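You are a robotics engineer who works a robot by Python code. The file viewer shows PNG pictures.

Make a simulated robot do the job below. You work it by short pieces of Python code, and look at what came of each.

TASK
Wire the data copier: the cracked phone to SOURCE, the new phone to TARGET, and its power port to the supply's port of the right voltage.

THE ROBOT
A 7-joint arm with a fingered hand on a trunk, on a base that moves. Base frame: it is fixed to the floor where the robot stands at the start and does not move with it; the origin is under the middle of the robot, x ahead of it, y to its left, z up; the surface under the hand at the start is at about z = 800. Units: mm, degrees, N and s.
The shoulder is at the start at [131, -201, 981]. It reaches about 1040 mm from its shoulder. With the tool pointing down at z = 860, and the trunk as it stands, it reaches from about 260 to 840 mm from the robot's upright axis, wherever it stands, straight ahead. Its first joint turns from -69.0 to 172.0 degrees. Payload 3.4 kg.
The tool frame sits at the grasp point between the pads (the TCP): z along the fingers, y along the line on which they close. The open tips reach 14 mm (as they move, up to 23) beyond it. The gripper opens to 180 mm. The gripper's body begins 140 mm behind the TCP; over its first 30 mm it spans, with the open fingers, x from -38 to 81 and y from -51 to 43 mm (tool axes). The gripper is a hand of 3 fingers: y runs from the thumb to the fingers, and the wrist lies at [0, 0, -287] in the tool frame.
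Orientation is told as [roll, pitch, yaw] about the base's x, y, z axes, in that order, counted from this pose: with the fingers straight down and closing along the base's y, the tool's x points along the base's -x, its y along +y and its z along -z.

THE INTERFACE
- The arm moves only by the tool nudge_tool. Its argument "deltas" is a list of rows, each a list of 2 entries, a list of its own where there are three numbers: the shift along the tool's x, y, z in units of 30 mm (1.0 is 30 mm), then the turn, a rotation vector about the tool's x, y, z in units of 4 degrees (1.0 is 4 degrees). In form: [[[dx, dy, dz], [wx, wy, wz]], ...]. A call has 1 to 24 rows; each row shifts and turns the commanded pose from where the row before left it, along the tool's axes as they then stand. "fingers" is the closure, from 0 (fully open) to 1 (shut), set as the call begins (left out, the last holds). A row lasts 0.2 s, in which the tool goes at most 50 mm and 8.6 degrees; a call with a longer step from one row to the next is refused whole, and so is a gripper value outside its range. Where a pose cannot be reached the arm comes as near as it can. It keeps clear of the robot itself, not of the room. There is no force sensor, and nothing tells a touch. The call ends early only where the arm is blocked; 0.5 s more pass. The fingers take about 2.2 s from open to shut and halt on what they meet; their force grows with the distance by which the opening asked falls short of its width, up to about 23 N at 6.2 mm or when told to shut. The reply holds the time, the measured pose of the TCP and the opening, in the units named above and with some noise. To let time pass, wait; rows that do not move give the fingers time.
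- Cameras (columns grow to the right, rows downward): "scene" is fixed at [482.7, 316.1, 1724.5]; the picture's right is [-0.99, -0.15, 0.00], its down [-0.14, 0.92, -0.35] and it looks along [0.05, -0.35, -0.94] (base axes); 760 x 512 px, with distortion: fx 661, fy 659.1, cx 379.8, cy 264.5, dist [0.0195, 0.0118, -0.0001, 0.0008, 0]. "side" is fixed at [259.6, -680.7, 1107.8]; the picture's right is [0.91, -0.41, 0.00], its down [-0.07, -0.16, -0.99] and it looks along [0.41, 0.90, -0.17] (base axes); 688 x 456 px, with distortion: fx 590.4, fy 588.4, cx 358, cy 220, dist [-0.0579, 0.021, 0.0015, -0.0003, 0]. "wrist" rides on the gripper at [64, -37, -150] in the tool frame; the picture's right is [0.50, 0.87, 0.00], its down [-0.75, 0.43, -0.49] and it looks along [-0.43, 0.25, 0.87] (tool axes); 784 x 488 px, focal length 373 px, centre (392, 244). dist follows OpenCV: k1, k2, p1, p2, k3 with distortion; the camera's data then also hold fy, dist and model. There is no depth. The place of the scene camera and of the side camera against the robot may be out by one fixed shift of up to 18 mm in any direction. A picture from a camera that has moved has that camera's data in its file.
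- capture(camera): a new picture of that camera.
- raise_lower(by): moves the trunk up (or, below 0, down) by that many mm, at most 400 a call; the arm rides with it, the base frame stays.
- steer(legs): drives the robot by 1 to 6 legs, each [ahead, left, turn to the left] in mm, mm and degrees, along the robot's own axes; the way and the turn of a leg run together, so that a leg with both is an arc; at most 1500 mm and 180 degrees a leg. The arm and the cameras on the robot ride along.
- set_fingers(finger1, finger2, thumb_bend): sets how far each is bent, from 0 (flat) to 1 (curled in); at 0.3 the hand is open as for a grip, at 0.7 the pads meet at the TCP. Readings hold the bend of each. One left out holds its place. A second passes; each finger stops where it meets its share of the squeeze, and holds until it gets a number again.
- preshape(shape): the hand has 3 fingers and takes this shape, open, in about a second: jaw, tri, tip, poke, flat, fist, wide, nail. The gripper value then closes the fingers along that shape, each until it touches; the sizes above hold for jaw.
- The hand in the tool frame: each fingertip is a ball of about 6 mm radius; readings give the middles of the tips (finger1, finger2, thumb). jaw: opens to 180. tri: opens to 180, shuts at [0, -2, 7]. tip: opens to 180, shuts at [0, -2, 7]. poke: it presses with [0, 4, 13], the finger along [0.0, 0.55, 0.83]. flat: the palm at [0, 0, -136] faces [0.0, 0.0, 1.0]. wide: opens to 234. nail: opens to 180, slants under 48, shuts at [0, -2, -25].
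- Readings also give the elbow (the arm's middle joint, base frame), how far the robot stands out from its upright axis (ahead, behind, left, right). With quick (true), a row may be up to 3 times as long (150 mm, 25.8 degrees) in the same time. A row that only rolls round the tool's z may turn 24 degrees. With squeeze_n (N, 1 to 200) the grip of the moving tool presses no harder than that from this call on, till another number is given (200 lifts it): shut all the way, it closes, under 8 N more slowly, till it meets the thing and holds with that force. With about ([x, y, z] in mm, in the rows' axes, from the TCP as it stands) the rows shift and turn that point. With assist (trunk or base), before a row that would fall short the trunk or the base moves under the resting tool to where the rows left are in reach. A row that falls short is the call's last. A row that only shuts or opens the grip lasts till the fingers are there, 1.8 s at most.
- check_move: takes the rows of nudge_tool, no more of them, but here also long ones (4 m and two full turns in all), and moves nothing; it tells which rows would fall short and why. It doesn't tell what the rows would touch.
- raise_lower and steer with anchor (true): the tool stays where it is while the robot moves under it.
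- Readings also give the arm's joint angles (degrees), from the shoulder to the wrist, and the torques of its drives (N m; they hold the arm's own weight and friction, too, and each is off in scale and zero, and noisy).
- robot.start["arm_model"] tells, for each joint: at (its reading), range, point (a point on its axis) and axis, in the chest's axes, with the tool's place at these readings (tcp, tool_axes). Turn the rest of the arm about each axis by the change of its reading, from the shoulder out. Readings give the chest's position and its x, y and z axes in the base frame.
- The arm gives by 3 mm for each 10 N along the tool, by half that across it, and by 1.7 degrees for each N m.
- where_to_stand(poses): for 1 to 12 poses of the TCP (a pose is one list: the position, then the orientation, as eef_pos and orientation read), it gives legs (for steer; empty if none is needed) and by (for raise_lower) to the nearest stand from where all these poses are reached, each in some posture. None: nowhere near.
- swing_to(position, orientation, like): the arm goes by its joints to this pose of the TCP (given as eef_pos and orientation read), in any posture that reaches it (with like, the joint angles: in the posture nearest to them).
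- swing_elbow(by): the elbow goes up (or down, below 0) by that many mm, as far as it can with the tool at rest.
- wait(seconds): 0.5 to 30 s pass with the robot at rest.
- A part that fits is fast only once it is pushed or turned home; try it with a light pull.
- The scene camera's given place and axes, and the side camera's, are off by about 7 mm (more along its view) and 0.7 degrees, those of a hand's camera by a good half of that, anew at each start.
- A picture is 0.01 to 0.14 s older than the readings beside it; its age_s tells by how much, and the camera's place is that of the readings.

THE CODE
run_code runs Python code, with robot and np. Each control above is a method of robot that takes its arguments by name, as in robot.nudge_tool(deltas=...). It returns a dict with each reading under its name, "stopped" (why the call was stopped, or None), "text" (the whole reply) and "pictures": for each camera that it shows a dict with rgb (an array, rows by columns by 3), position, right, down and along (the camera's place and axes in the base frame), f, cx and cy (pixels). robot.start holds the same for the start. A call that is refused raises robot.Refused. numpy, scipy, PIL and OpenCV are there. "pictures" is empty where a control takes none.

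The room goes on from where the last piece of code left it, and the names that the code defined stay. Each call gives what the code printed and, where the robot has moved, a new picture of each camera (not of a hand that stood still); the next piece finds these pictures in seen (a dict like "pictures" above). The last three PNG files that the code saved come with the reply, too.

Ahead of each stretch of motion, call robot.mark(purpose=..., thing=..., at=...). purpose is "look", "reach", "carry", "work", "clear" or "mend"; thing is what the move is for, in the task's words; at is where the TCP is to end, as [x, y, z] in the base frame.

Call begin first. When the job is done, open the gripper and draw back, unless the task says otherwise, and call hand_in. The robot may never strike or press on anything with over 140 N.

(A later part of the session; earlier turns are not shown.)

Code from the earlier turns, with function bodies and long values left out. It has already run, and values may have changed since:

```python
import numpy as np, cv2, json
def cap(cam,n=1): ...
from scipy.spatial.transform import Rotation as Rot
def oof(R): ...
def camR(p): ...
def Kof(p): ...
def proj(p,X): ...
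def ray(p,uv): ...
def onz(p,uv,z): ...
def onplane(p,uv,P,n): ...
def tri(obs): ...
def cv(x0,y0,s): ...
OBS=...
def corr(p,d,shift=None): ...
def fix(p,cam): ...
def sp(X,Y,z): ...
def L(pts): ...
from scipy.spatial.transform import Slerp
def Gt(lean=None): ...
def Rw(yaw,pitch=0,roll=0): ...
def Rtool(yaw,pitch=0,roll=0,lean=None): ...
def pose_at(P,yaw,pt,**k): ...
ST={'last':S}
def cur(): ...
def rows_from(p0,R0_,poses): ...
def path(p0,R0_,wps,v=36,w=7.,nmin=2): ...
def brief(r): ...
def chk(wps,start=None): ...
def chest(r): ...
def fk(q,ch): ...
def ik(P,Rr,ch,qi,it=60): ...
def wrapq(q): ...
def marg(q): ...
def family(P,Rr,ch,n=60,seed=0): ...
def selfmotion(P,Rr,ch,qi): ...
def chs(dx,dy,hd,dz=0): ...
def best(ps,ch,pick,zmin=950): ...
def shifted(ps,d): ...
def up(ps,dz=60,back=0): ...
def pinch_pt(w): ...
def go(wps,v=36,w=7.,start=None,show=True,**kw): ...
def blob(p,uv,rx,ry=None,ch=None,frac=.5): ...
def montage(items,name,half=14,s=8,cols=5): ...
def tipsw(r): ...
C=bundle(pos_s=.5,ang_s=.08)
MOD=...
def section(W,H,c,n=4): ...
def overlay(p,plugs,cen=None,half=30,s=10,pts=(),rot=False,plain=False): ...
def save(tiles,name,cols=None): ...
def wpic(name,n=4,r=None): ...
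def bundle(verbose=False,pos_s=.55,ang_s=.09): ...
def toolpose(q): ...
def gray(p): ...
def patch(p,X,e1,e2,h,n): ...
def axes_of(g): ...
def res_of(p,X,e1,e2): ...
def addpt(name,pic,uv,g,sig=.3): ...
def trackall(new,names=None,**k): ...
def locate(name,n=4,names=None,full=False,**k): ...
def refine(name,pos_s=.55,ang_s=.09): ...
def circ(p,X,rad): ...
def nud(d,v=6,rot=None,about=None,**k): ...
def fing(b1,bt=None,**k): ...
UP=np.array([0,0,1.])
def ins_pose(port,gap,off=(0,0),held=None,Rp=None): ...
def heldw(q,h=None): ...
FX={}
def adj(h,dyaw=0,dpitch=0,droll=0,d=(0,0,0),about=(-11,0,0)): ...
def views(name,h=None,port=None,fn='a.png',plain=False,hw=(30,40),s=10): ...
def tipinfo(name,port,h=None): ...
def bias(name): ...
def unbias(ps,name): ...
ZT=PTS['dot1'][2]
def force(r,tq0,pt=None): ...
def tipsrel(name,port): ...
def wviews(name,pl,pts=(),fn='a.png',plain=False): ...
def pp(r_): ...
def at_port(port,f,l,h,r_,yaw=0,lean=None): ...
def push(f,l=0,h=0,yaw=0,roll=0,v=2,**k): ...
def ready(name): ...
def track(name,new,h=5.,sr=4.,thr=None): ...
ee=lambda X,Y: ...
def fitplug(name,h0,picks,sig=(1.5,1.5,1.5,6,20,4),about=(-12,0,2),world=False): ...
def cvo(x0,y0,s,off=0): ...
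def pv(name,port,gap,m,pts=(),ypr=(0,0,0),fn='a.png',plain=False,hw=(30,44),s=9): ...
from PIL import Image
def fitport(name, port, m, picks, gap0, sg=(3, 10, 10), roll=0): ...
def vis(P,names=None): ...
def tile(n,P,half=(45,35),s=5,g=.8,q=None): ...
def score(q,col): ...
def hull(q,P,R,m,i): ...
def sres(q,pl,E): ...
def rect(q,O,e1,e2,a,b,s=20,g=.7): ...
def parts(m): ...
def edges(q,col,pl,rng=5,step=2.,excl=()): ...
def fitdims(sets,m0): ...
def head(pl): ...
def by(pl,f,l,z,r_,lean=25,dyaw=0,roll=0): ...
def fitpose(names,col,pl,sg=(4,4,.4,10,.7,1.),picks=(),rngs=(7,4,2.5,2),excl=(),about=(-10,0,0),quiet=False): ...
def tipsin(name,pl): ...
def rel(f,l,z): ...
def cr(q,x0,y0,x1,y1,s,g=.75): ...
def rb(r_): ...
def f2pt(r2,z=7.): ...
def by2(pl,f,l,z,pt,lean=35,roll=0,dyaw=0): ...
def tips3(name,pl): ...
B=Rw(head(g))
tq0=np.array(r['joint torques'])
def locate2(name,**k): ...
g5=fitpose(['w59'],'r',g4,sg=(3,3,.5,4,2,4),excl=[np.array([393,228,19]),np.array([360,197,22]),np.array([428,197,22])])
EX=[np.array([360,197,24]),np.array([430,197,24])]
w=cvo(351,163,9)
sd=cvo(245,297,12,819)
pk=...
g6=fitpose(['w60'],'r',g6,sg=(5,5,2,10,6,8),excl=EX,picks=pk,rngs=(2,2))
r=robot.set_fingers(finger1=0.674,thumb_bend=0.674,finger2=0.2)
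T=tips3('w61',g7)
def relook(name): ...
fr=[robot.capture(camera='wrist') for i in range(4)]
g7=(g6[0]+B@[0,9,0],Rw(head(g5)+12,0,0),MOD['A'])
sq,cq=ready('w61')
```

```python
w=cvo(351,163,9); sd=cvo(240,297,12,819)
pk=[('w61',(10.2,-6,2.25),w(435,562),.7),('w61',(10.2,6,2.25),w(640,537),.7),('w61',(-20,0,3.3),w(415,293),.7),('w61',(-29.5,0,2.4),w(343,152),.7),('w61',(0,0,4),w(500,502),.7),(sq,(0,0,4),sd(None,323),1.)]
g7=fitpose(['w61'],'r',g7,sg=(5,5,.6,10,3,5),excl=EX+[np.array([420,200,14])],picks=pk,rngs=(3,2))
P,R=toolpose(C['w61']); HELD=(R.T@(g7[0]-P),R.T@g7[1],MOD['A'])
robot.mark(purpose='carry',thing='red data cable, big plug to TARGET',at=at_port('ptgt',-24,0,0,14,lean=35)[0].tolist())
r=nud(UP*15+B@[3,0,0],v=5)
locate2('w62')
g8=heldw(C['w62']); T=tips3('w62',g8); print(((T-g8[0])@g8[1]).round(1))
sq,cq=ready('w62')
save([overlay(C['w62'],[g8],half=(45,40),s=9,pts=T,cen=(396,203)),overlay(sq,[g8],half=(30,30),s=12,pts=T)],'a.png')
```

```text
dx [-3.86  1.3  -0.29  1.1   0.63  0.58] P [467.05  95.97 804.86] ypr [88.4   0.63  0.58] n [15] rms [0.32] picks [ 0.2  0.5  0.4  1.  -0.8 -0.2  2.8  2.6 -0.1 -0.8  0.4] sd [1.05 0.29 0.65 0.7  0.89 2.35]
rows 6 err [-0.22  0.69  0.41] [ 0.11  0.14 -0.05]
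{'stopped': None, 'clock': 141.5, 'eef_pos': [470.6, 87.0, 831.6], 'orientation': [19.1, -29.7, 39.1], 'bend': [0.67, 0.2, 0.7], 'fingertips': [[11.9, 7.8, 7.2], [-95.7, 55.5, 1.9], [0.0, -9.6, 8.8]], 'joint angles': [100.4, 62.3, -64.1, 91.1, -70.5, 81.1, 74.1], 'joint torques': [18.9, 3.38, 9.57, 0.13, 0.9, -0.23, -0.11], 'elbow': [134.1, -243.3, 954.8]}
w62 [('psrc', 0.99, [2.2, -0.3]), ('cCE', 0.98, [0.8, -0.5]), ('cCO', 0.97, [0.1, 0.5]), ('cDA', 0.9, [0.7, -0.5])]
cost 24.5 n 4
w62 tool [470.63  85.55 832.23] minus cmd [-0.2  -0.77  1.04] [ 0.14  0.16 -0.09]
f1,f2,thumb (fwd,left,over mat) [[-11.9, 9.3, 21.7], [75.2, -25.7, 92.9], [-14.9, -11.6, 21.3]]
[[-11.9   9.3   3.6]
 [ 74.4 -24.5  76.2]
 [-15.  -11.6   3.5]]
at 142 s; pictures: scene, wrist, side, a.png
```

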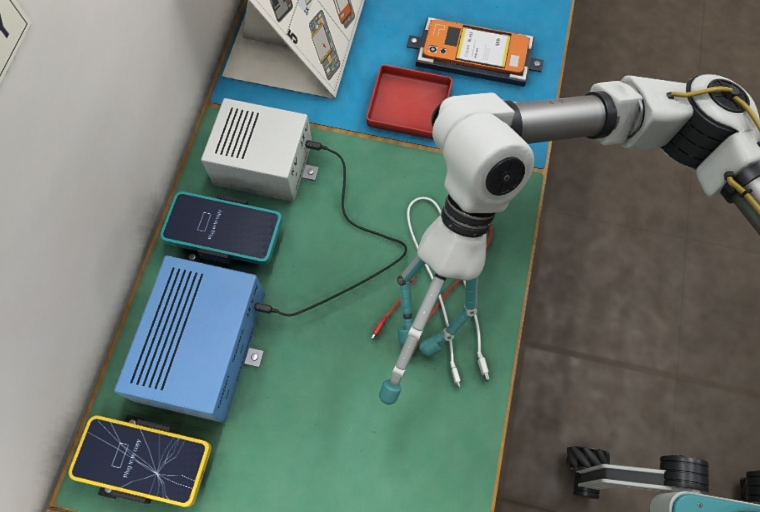

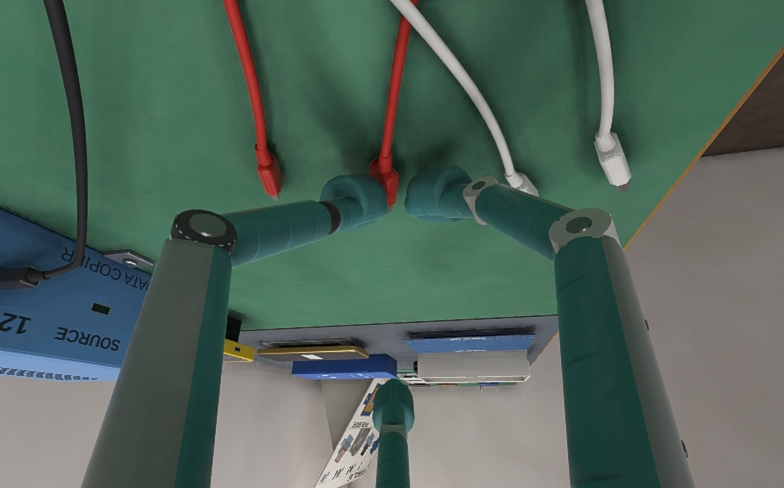

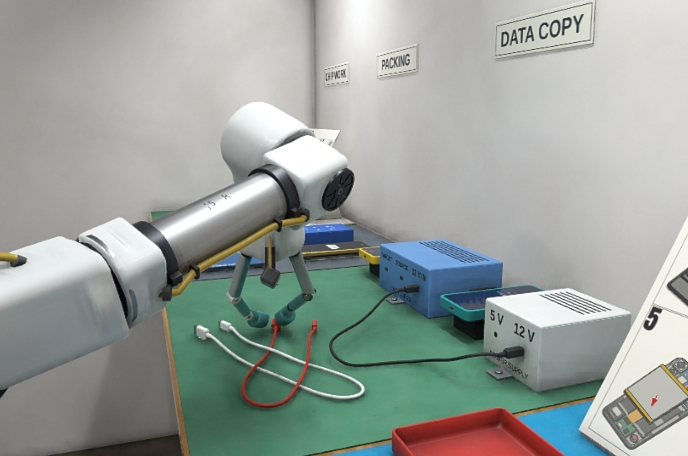

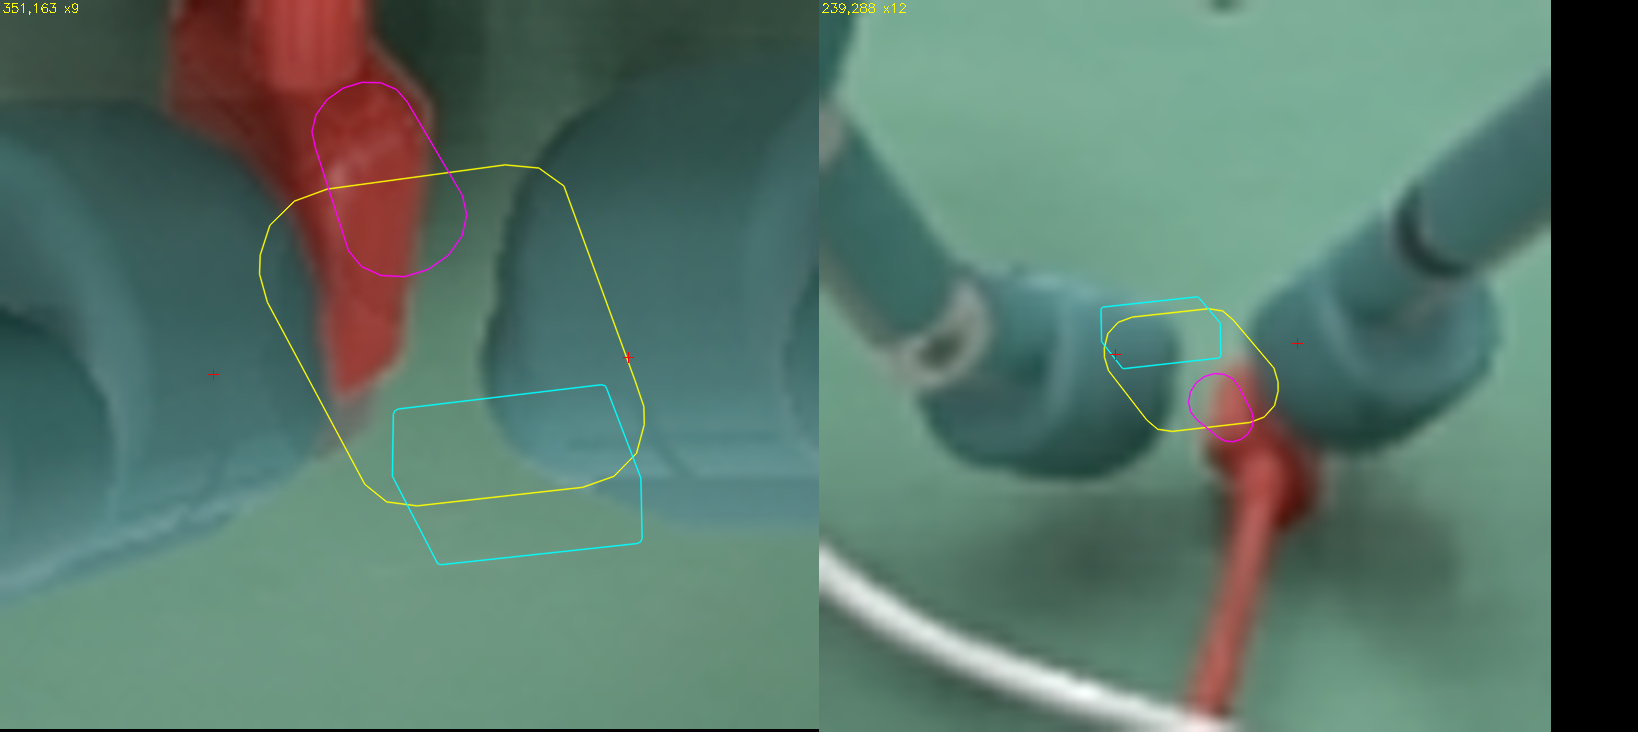

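```python
g9=(np.r_[(g7[0]+B@[0,-7,0])[:2],ZT+8.6],Rw(head(g5)-2,0,52),MOD['A'])
g9=fitpose(['w62'],'r',g9,sg=(5,5,.6,8,2,12),excl=[np.array([365,200,24])],rngs=(9,6,3,2))
sq,cq=ready('w62')
save([overlay(C['w62'],[g9],half=(45,40),s=9),overlay(sq,[g9],half=(30,30),s=12)],'b.png')
gE=(np.r_[(g9[0]+Rw(head(g9))@[0,-5,0])[:2],ZT+8.],Rw(head(g9),0,90),MOD['A'])
F2=f2pt(13.6,7.)
a=by2(gE,-7,-12,33,F2,lean=10)
P,R=ST['cmd']
robot.mark(purpose='mend',thing='red data cable, big plug',at=a[0].tolist())
r=go([(P+UP*9,Slerp([0,1],Rot.from_matrix([R,a[1]]))(.35).as_matrix()),a],v=9,w=4.5)
r=robot.set_fingers(finger1=0.625,thumb_bend=0.645,finger2=0.672); ST['last']=r; brief(r)
locate2('w63'); T=tips3('w63',gE)
sq,cq=ready('w63')
save([overlay(C['w63'],[gE],half=(85,70),s=5,pts=T,cen=(400,200)),overlay(sq,[gE],half=(40,40),s=9,pts=T)],'a.png')
```

```text
dx [ 3.23 -3.9  -0.01 -3.54 -0.25  2.39] P [479.04  95.88 809.63] ypr [69.76 -0.25 54.39] n [28] rms [0.19] picks [] sd [0.97 0.13 0.59 0.99 1.93 3.11]
rows 8 err [-1.72 -0.62  1.47] [0.09 0.14 0.04]
{'stopped': None, 'clock': 144.4, 'eef_pos': [485.8, 69.1, 840.0], 'orientation': [5.2, -8.6, 39.4], 'bend': [0.67, 0.2, 0.7], 'fingertips': [[12.5, 6.3, 6.4], [-96.5, 55.3, 0.8], [0.0, -9.6, 8.8]], 'joint angles': [114.4, 48.8, -72.1, 82.4, -85.2, 101.6, 85.4], 'joint torques': [23.07, -0.85, 9.22, -0.28, 0.55, -0.16, 0.0], 'elbow': [205.9, -183.1, 1004.5]}
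{'stopped': None, 'clock': 145.7, 'eef_pos': [485.8, 69.1, 840.1], 'orientation': [5.2, -8.6, 39.4], 'bend': [0.62, 0.56, 0.64], 'fingertips': [[22.1, 11.6, 7.7], [-31.0, 17.0, 15.5], [0.5, -20.1, 7.3]], 'joint angles': [114.4, 48.8, -72.1, 82.4, -85.2, 101.6, 85.4], 'joint torques': [22.47, -0.07, 9.33, -0.67, 0.69, -0.05, -0.08], 'elbow': [205.9, -183.1, 1004.5]}
w63 [('c12', 0.98, [-0.0, 0.1]), ('dot4', 0.82, [-0.0, 0.4])]
cost 0.2 n 2
w63 tool [485.99  69.38 839.91] minus cmd [-1.53 -0.34  1.38] [0.11 0.18 0.05]
f1,f2,thumb (fwd,left,over mat) [[-34.3, 10.4, 29.1], [15.1, -11.4, 29.8], [-31.5, -27.8, 29.8]]
at 146 s; pictures: scene, wrist, side, b.png, a.png
```

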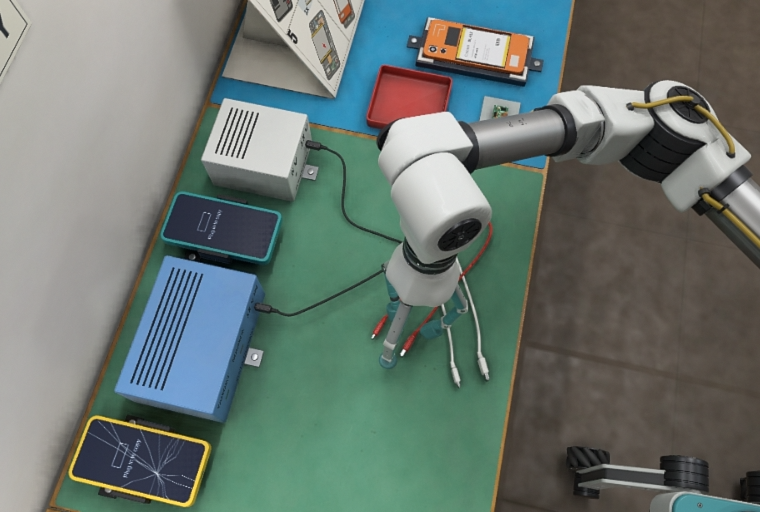

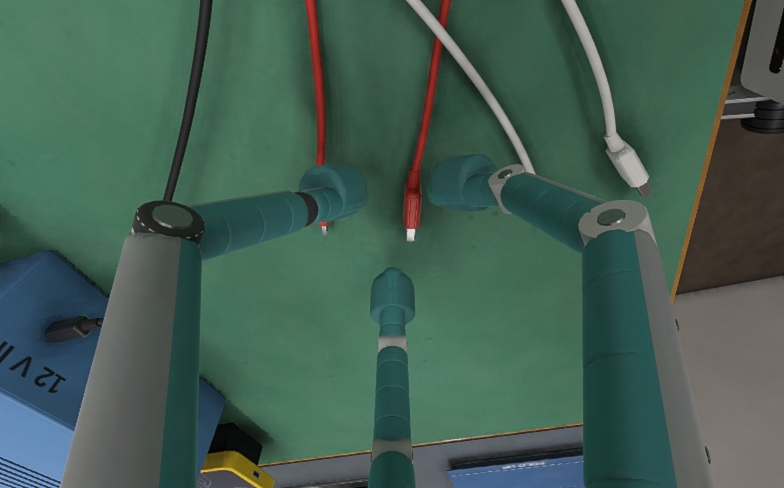

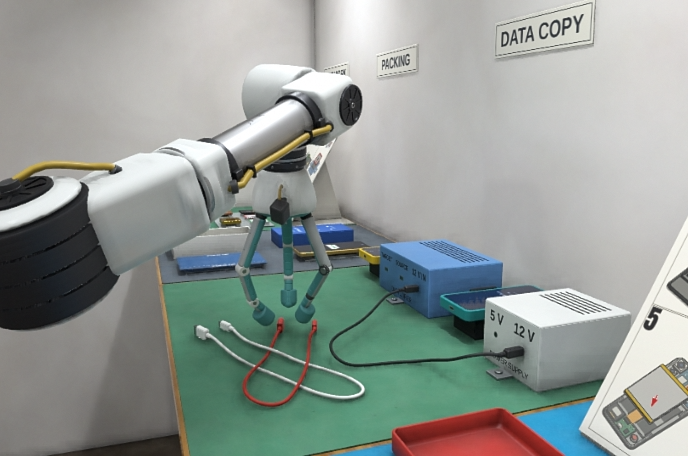

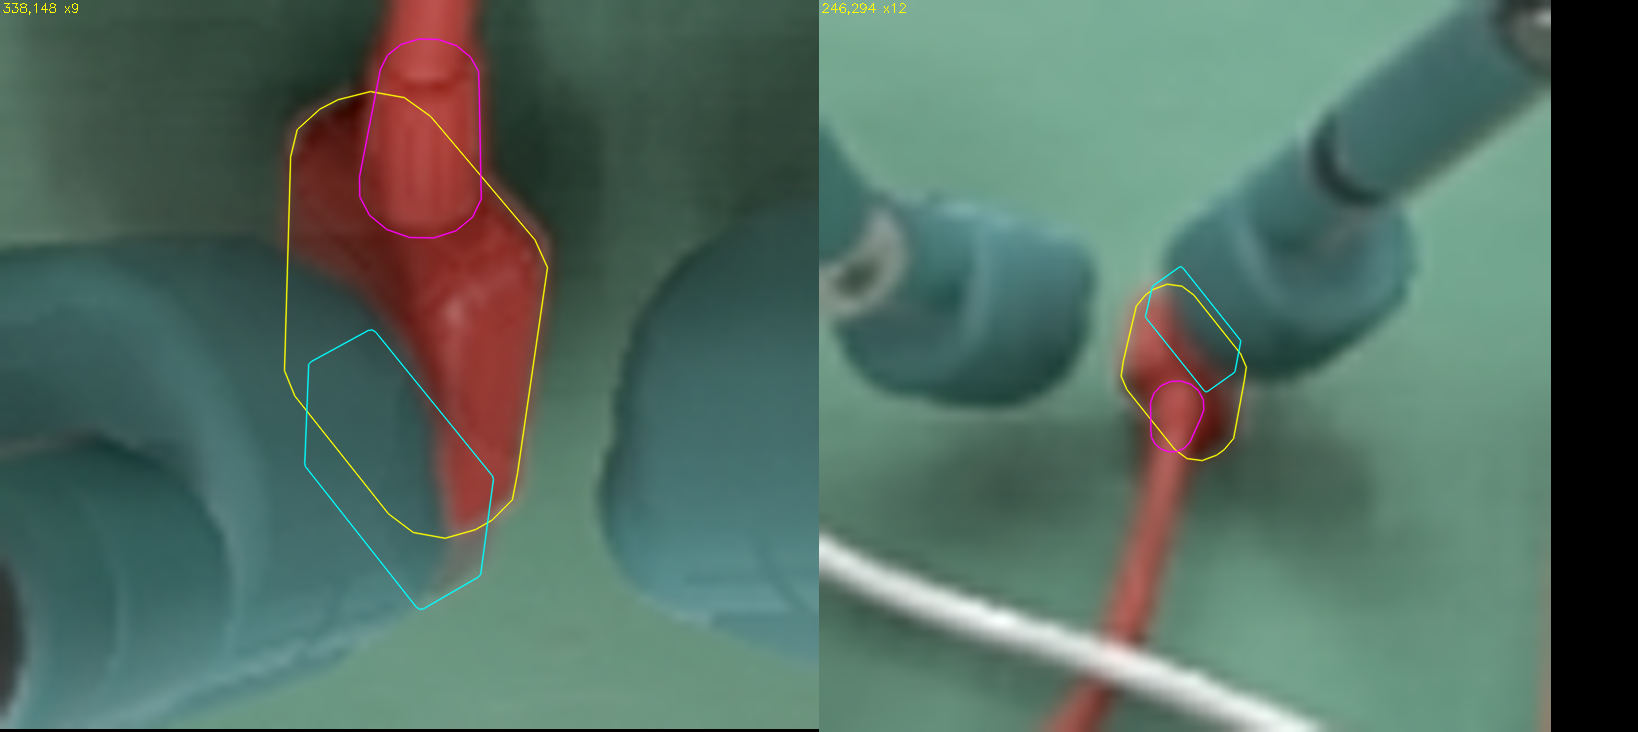

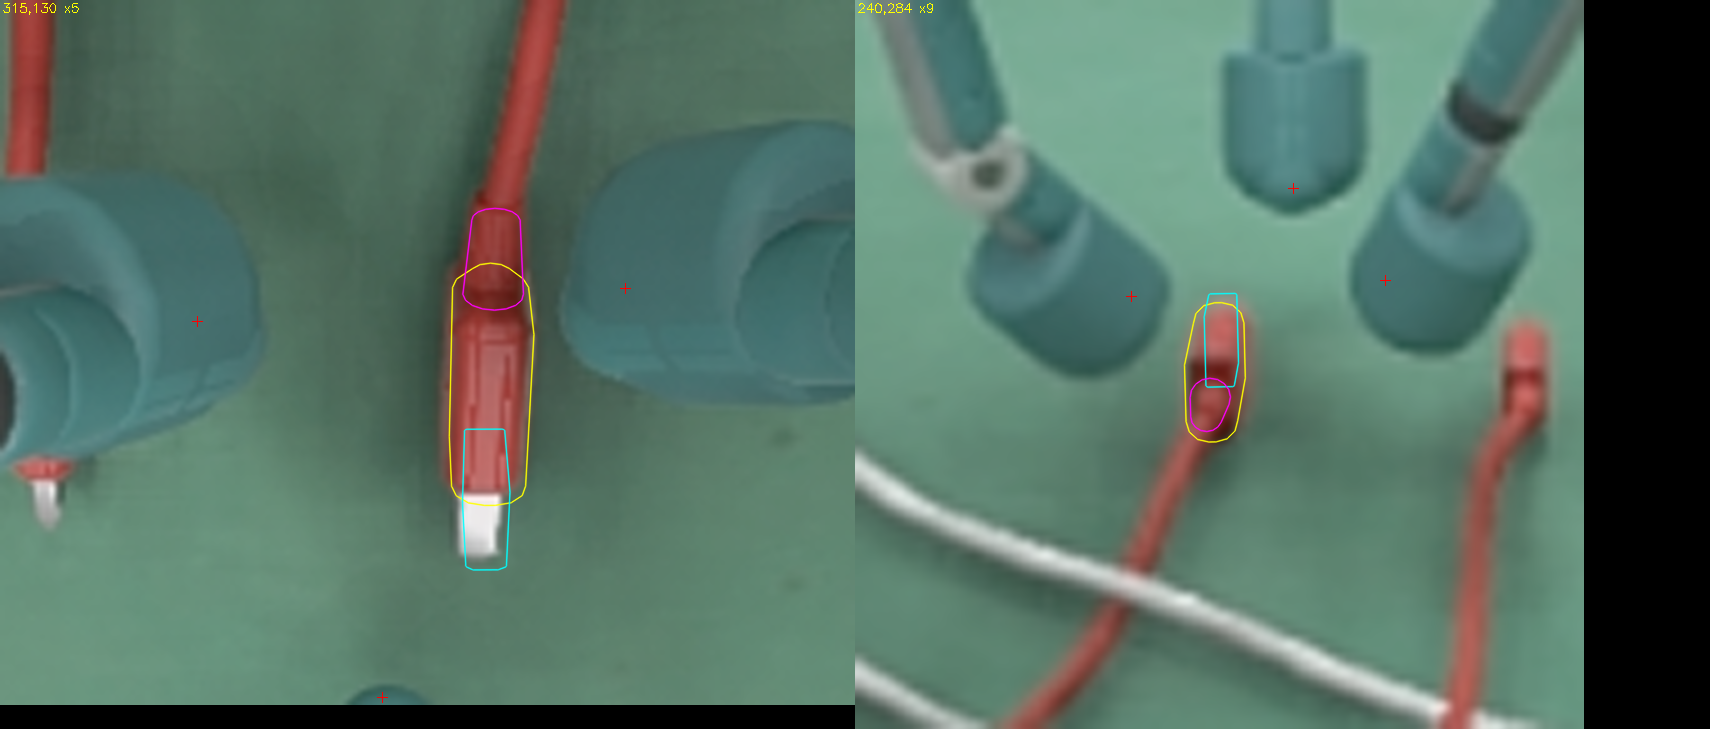

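```python
w=cvo(315,130,5)
gE=fitpose(['w63'],'r',gE,sg=(3,3,.3,4,.7,2),picks=[('w63',(10.2,6,0),w(479,556),.6),('w63',(-29.5,0,0),w(500,None),.6)])
b=bias('w63'); print(b[0])
def ub(ps,b,dz=0): return ps[0]+b[0]+UP*dz,b[1]@ps[1]
wps=[ub(by2(gE,-7,-12.2,22,F2,lean=10),b),ub(by2(gE,-7,-12,14.5,F2,lean=10),b),ub(by2(gE,-7,-8.5,14.5,F2,lean=10),b,.3),ub(by2(gE,-7,-2,16.6,F2,lean=10),b,1.),ub(by2(gE,-7,5,16.4,F2,lean=10),b,1.),ub(by2(gE,-7,11.3,16.0,F2,lean=10),b,.7)]
robot.mark(purpose='work',thing='red data cable, big plug: roll it flat and hold it',at=wps[-1][0].tolist())
r=go(wps,v=4.)
locate2('w64'); B=Rw(head(gE))
g4=(np.r_[(gE[0]+B@[0,11.2,0])[:2],ZT+5.5],Rw(head(gE),0,12),MOD['A'])
g4=fitpose(['w64'],'r',g4,sg=(3,3,.8,5,1.5,6),excl=[np.array([393,243,24])])
T=tips3('w64',g4)
sq,cq=ready('w64')
save([overlay(C['w64'],[g4],half=(55,50),s=8,pts=T,cen=(398,210)),overlay(sq,[g4],half=(30,30),s=12,pts=T)],'a.png')
```

```text
dx [-1.59 -0.42 -0.02 -1.03  0.02  1.3 ] P [483.74  92.45 808.97] ypr [68.73  0.02 91.3 ] n [37] rms [0.22] picks [-0.2  0.1 -1.4] sd [0.49 0.11 0.3  0.58 0.7  1.3 ]
[ 1.53  0.34 -1.38]
rows 13 err [ 0.49 -1.65  2.25] [ 0.11  0.12 -0.2 ]
{'stopped': None, 'clock': 148.7, 'eef_pos': [467.4, 75.1, 823.1], 'orientation': [5.0, -8.7, 38.1], 'bend': [0.62, 0.67, 0.64], 'fingertips': [[22.1, 11.6, 7.7], [-10.7, 6.6, 7.9], [0.5, -20.1, 7.3]], 'joint angles': [113.8, 51.3, -73.6, 88.6, -84.6, 99.0, 90.0], 'joint torques': [20.99, 0.03, 9.28, -0.56, 0.75, -0.04, -0.06], 'elbow': [195.3, -198.8, 996.4]}
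w64 [('dot1', 0.92, [0.3, -0.2]), ('dot2', 0.87, [0.2, -0.3]), ('cCE', 0.98, [-0.7, -0.0]), ('cER', 0.88, [-0.8, -0.1]), ('dot4', 0.76, [0.3, 0.0])]
cost 1.1 n 5
w64 tool [465.92  75.93 823.34] minus cmd [-0.98 -0.82  2.49] [ 0.07  0.09 -0.04]
dx [ 0.14  0.25 -0.15  0.04 -0.24 -0.86] P [473.12  96.74 806.39] ypr [68.77 -0.24 11.14] n [29] rms [0.37] picks [] sd [0.61 0.13 0.8  0.93 1.52 4.3 ]
f1,f2,thumb (fwd,left,over mat) [[-33.8, 20.3, 12.4], [-8.3, -0.5, 16.7], [-31.1, -18.0, 13.4]]
at 149 s; pictures: scene, wrist, side, a.png
```

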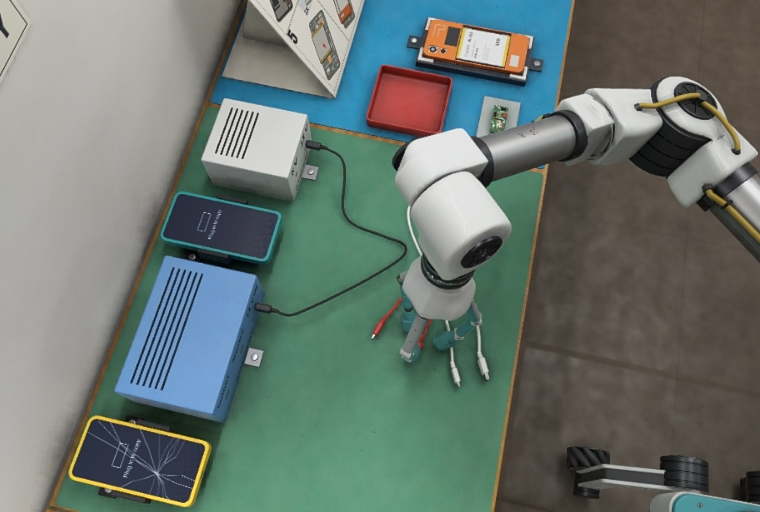

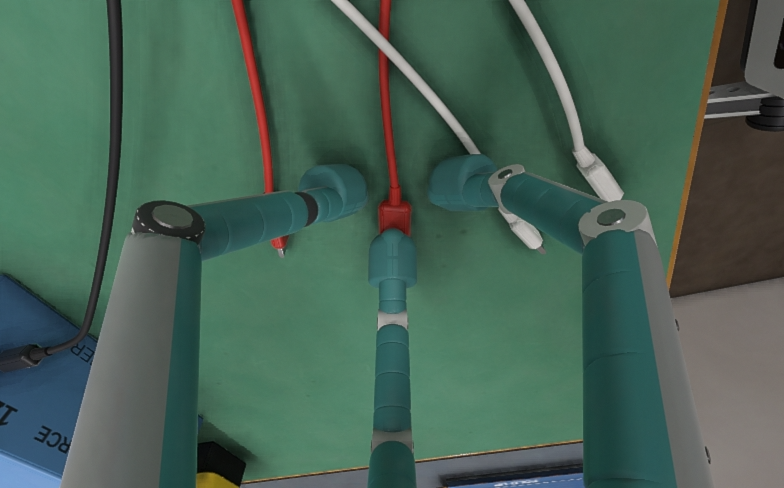

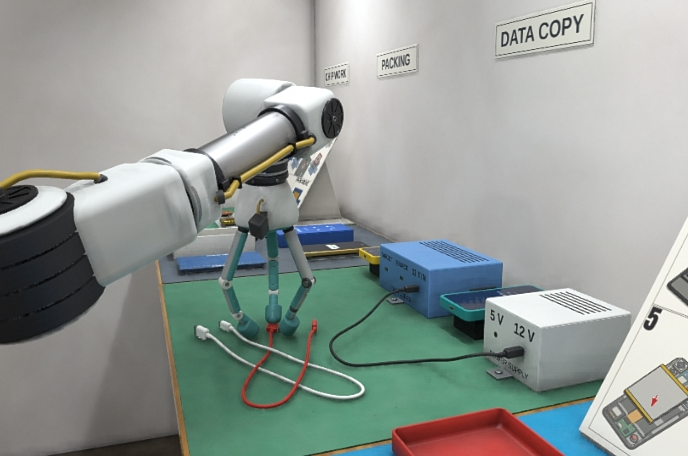

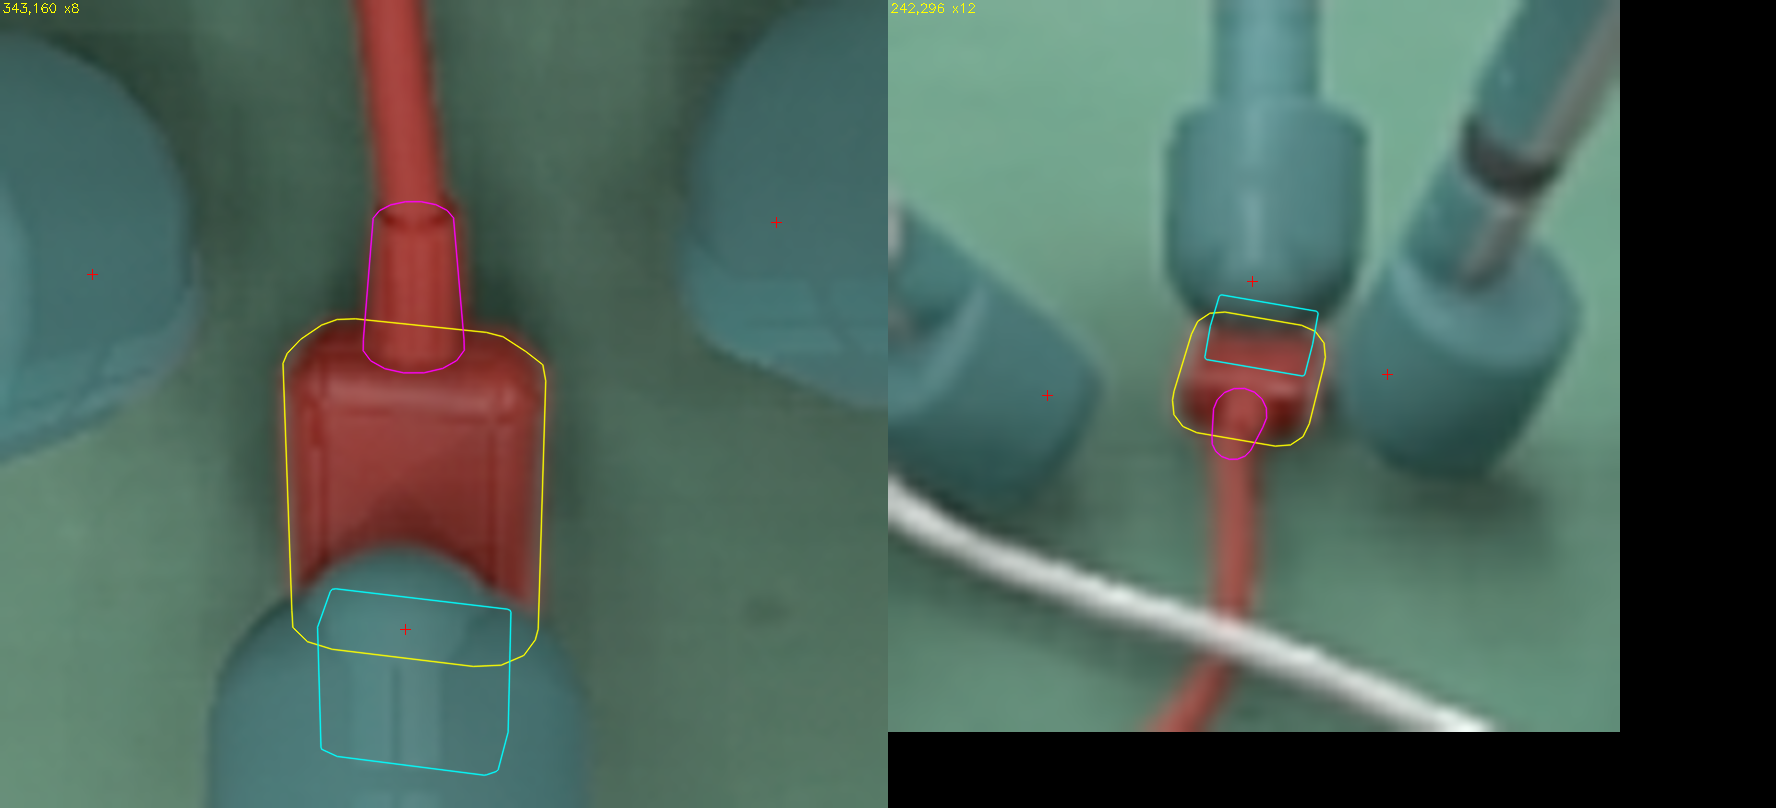

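```python
P,R=ST['cmd']; tq0=np.array(ST['last']['joint torques'])
wps=[(P+B@[7,0.2,-0.2],R),(P+B@[12,0.4,-1.2],R),(P+B@[14.2,0.5,-3.2],R),(P+B@[14.4,0.5,-5.5],R)]
r=go(wps,v=3.2); print(force(r,tq0))
locate2('w65')
def seesaw(pl,pitch):
    y=head(pl); R=Rw(y,pitch,0); base=np.r_[pl[0][:2],ZT]; return (base+R@[0,0,pl[2]['H']/2],R,pl[2])
g5=seesaw((g4[0]+B@[0,0.6,0],g4[1],g4[2]),10)
T=tips3('w65',g5); print(((T-g5[0])@g5[1]).round(1))
sq,cq=ready('w65')
save([overlay(C['w65'],[g5],half=(55,50),s=8,pts=T,cen=(398,205)),overlay(sq,[g5],half=(30,30),s=12,pts=T)],'a.png')
```

```text
rows 8 err [1.54 0.65 2.25] [ 0.11  0.12 -0.2 ]
{'stopped': None, 'clock': 150.8, 'eef_pos': [473.2, 91.0, 817.6], 'orientation': [5.0, -8.7, 38.1], 'bend': [0.62, 0.67, 0.64], 'fingertips': [[22.1, 11.6, 7.7], [-10.9, 6.9, 7.5], [0.5, -20.1, 7.3]], 'joint angles': [113.5, 49.3, -73.8, 87.7, -85.2, 98.4, 90.9], 'joint torques': [20.9, -0.33, 8.72, -0.95, 0.55, -0.02, -0.08], 'elbow': [203.9, -188.9, 995.5]}
[ 0.37 -0.28 -0.91]
w65 [('psrc', 0.87, [-2.6, -0.1]), ('dot1', 0.73, [1.3, 0.2]), ('cCE', 0.99, [-0.2, -0.4]), ('cER', 0.98, [-0.3, -0.3]), ('dot4', 0.76, [0.9, 0.1])]
cost 39.8 n 5
w65 tool [471.75  90.44 818.17] minus cmd [0.08 0.09 2.83] [0.11 0.03 0.01]
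f1,f2,thumb (fwd,left,over mat) [[-18.8, 19.5, 7.2], [6.9, -1.1, 12.0], [-16.1, -18.8, 8.2]]
[[-19.1  19.5  -0. ]
 [  5.4  -1.1   9.2]
 [-16.6 -18.8   1.4]]
at 151 s; pictures: scene, wrist, side, a.png
```

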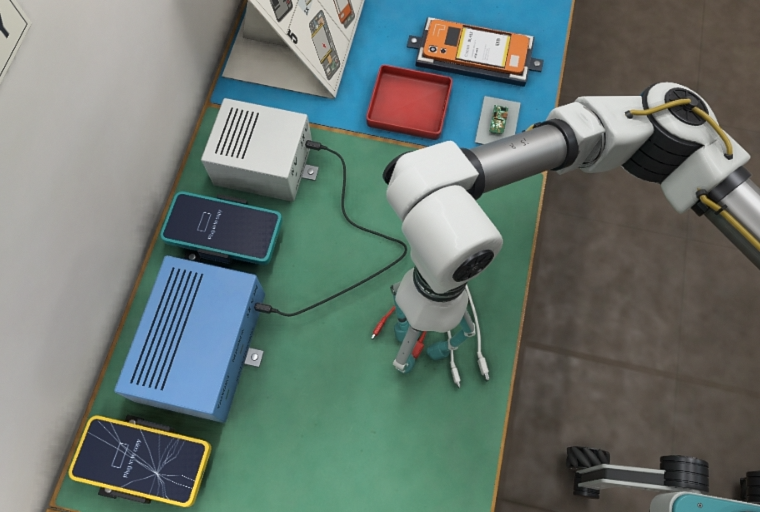

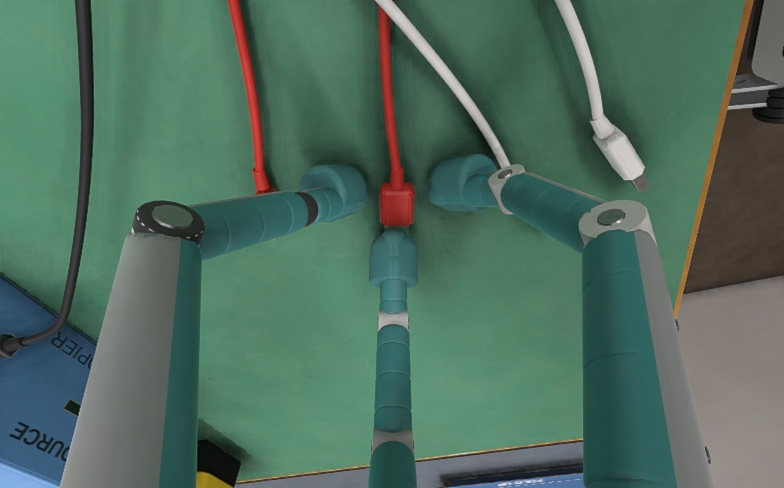

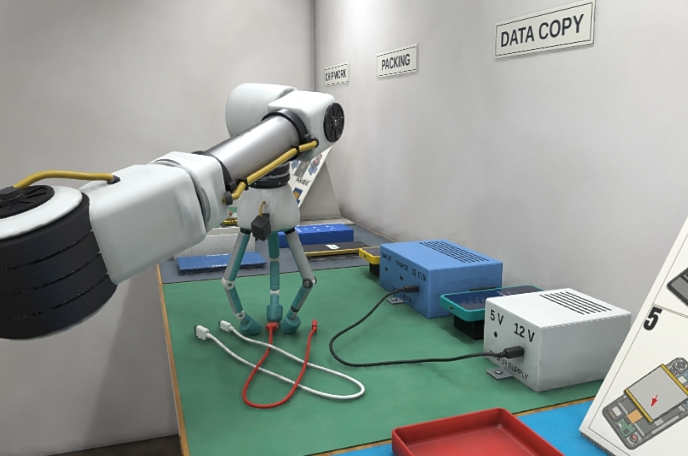

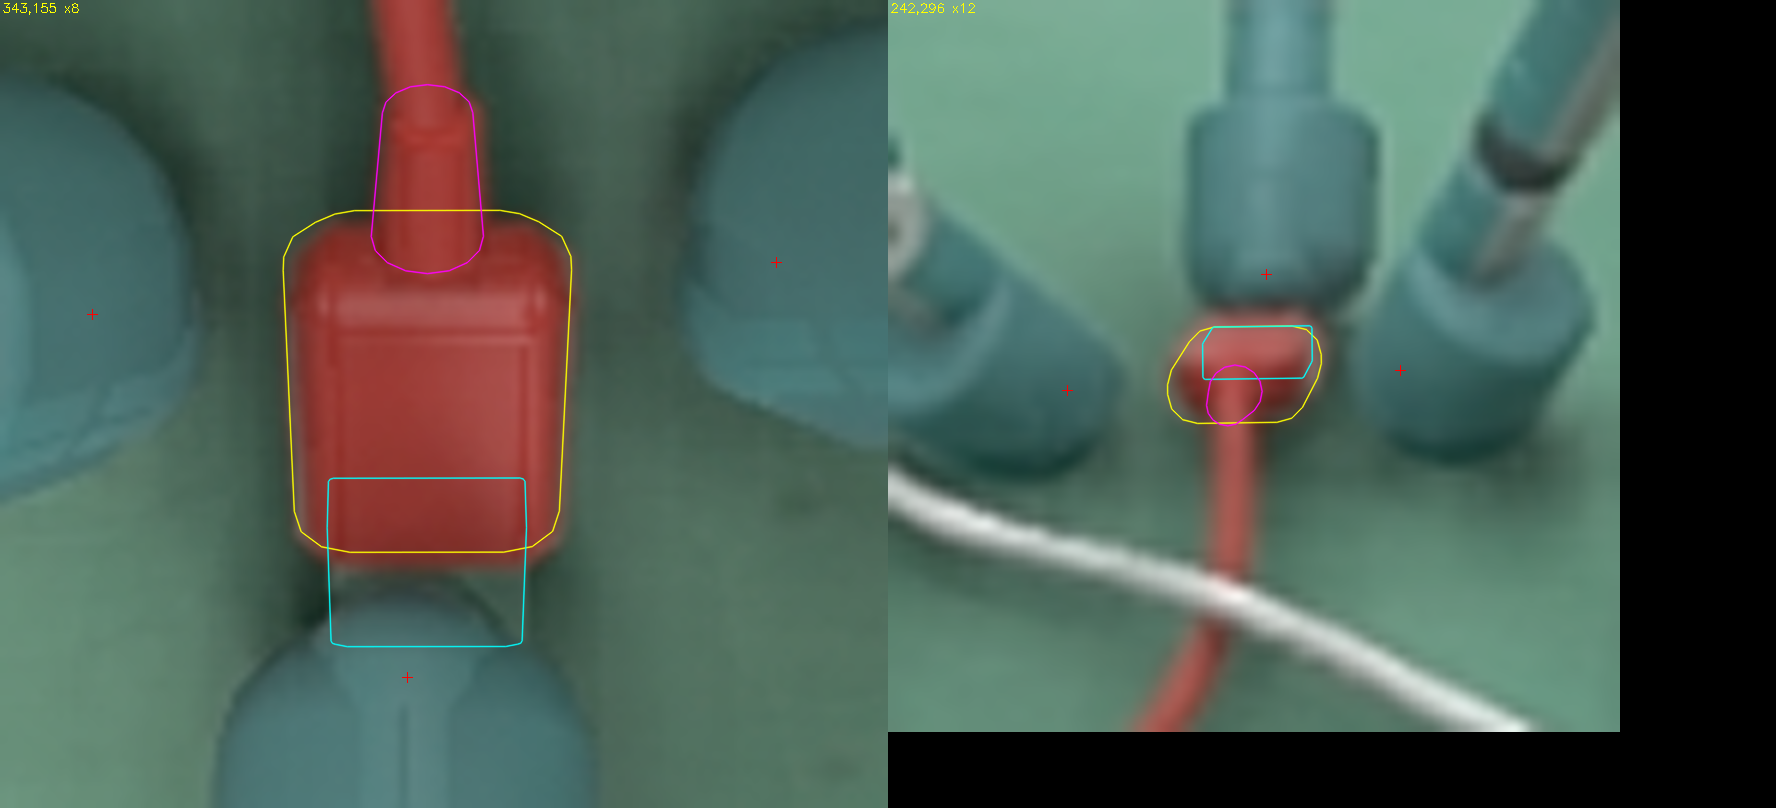

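```python
robot.mark(purpose='reach',thing='red data cable, big plug',at=ST['cmd'][0].tolist())
r=robot.set_fingers(finger1=0.669,thumb_bend=0.679); ST['last']=r; brief(r); print(force(r,tq0))
cap('wrist',2); locate2('w66')
g6=seesaw((g5[0]+B@[1,0,0],Rw(head(g5)),g5[2]),11.5)
T=tips3('w66',g6); print(((T-g6[0])@g6[1]).round(1))
sq,cq=ready('w66')
save([overlay(C['w66'],[g6],half=(55,50),s=8,pts=T,cen=(398,205)),overlay(sq,[g6],half=(30,30),s=12,pts=T)],'a.png')
```

```text
{'stopped': None, 'clock': 152.0, 'eef_pos': [473.0, 91.0, 817.7], 'orientation': [5.1, -8.7, 38.1], 'bend': [0.66, 0.67, 0.66], 'fingertips': [[13.4, 7.9, 7.0], [-10.9, 6.3, 7.8], [0.7, -12.8, 6.9]], 'joint angles': [113.4, 49.4, -73.8, 87.7, -85.1, 98.4, 90.9], 'joint torques': [21.33, 0.42, 8.84, -0.89, 0.43, 0.18, -0.06], 'elbow': [203.9, -188.9, 995.5]}
[ 0.22 -1.28 -0.27]
w66 [('psrc', 0.9, [-2.4, -0.3]), ('cCE', 0.98, [-0.1, -0.5]), ('cER', 0.99, [-0.1, -0.5]), ('dot4', 0.76, [0.8, 0.2])]
cost 37.2 n 4
w66 tool [471.83  90.6  818.06] minus cmd [0.17 0.24 2.71] [ 0.16  0.04 -0.01]
f1,f2,thumb (fwd,left,over mat) [[-15.0, 11.9, 8.8], [5.1, -1.7, 11.6], [-14.4, -12.4, 9.1]]
[[-15.6  11.9   1.8]
 [  3.4  -1.7   8.5]
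 [-15.1 -12.4   2.2]]
at 152 s; pictures: scene, wrist, side, a.png
```

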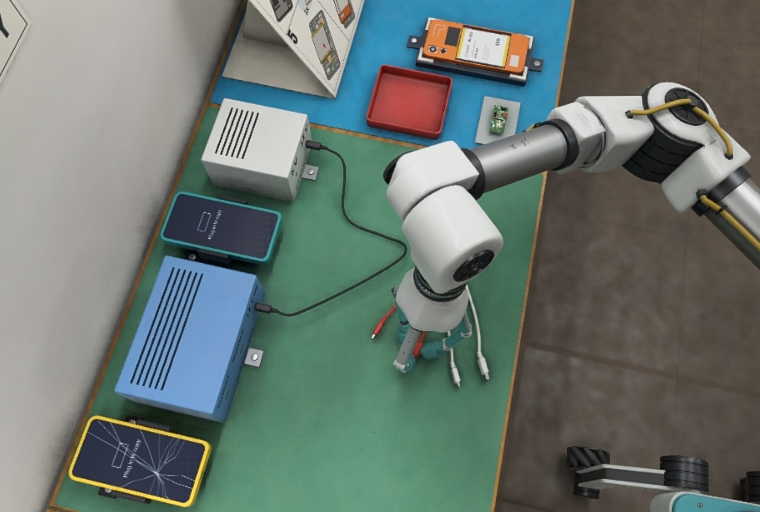

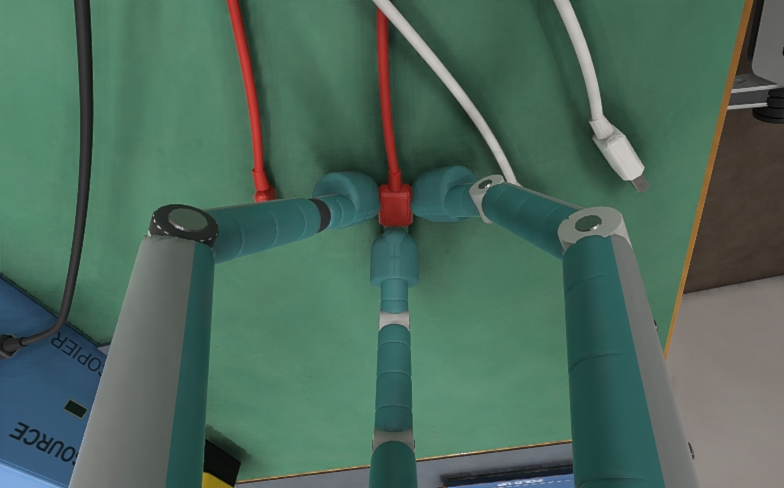

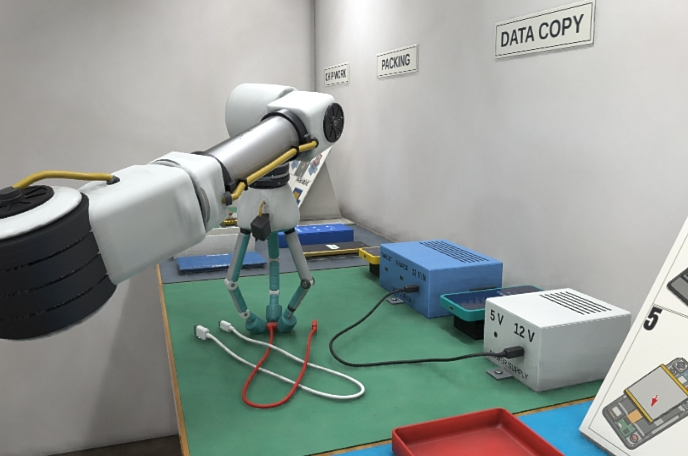

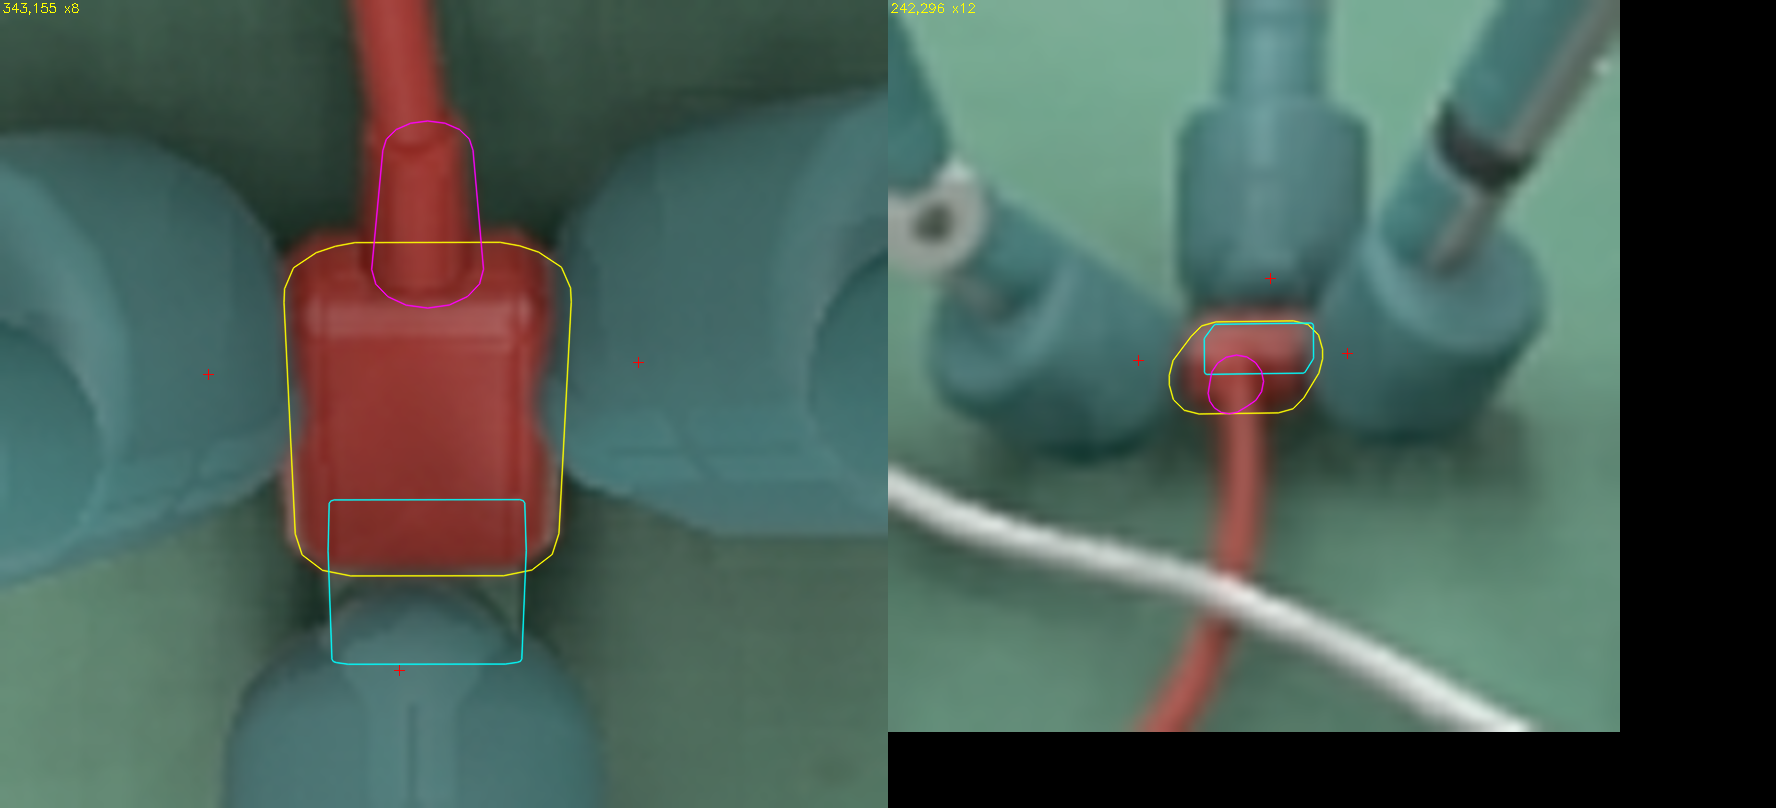

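```python
robot.mark(purpose='carry',thing='red data cable, big plug to TARGET',at=at_port('ptgt',-24,0,0,14,lean=25)[0].tolist())
r=nud(UP*14+B@[2,0,0],v=5)
locate2('w67')
r=robot.set_fingers(finger2=0.08); ST['last']=r; brief(r)
cap('wrist',1); locate2('w68')
w=cvo(343,155,8)
g6=fitpose(['w66'],'r',g6,sg=(2,2,.5,3,1,2),excl=[np.array([362,201,24]),np.array([428,201,24])],picks=[('w66',(-20,0,3.3),w(417,322),.7),('w66',(0,0,4),w(418,568),.5)])
P,R=toolpose(C['w66']); HELD=(R.T@(g6[0]-P),R.T@g6[1],MOD['A'])
g8=heldw(C['w68']); T=tips3('w68',g8); print(((T-g8[0])@g8[1]).round(1))
sq,cq=ready('w68')
save([overlay(C['w67'],[heldw(C['w67'])],half=(36,45),s=8,cen=(395,205)),overlay(C['w68'],[g8],half=(36,45),s=8,pts=T,cen=(395,205)),overlay(sq,[g8],half=(25,30),s=12,pts=T)],'a.png')
```

```text
rows 5 err [ 0.01 -1.22  1.55] [ 0.05  0.2  -0.2 ]
{'stopped': None, 'clock': 153.5, 'eef_pos': [472.4, 91.0, 830.9], 'orientation': [5.0, -8.6, 38.1], 'bend': [0.65, 0.67, 0.67], 'fingertips': [[15.0, 8.4, 8.6], [-12.1, 6.4, 7.7], [0.7, -12.8, 6.9]], 'joint angles': [114.6, 48.8, -73.4, 87.0, -84.7, 99.7, 91.0], 'joint torques': [22.77, -0.97, 9.67, -1.12, 0.74, 0.01, -0.11], 'elbow': [206.5, -186.5, 1000.1]}
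w67 [('psrc', 1.0, [-2.6, -1.0]), ('cCE', 0.98, [-0.4, -1.1]), ('cER', 0.98, [-0.5, -1.3]), ('dot4', 0.76, [-0.2, -0.8])]
cost 34.7 n 4
w67 tool [471.96  91.23 831.67] minus cmd [-0.42 -0.99  2.32] [ 0.15  0.09 -0.02]
{'stopped': None, 'clock': 155.0, 'eef_pos': [472.4, 91.3, 831.0], 'orientation': [5.0, -8.7, 38.1], 'bend': [0.65, 0.35, 0.67], 'fingertips': [[14.2, 6.9, 10.1], [-73.9, 42.8, 8.0], [0.7, -12.8, 6.9]], 'joint angles': [114.6, 48.8, -73.4, 87.0, -84.7, 99.7, 91.0], 'joint torques': [22.06, -0.57, 9.41, -0.7, 0.66, -0.02, -0.05], 'elbow': [206.5, -186.5, 1000.1]}
w68 [('psrc', 1.0, [-2.7, -0.8]), ('cCE', 0.98, [-0.5, -1.0]), ('cER', 0.98, [-0.5, -1.1]), ('dot4', 0.79, [-0.1, -0.7])]
cost 34.3 n 4
w68 tool [471.9   91.52 831.68] minus cmd [-0.49 -0.69  2.33] [ 0.18  0.06 -0.01]
dx [-0.57 -0.46 -0.02 -0.04  0.26  0.54] P [473.68  98.57 804.84] ypr [68.83 11.76  0.55] n [12] rms [0.3] picks [ 0.3 -0.9  0.3 -0. ] sd [0.37 0.18 0.48 1.03 0.88 1.74]
f1,f2,thumb (fwd,left,over mat) [[-15.0, 11.9, 19.2], [77.4, -1.3, 37.8], [-13.8, -11.9, 22.7]]
[[-15.   11.9  -1.5]
 [ 71.6  -0.9  35.7]
 [-14.6 -11.9   2.4]]
at 155 s; pictures: scene, wrist, side, a.png
```

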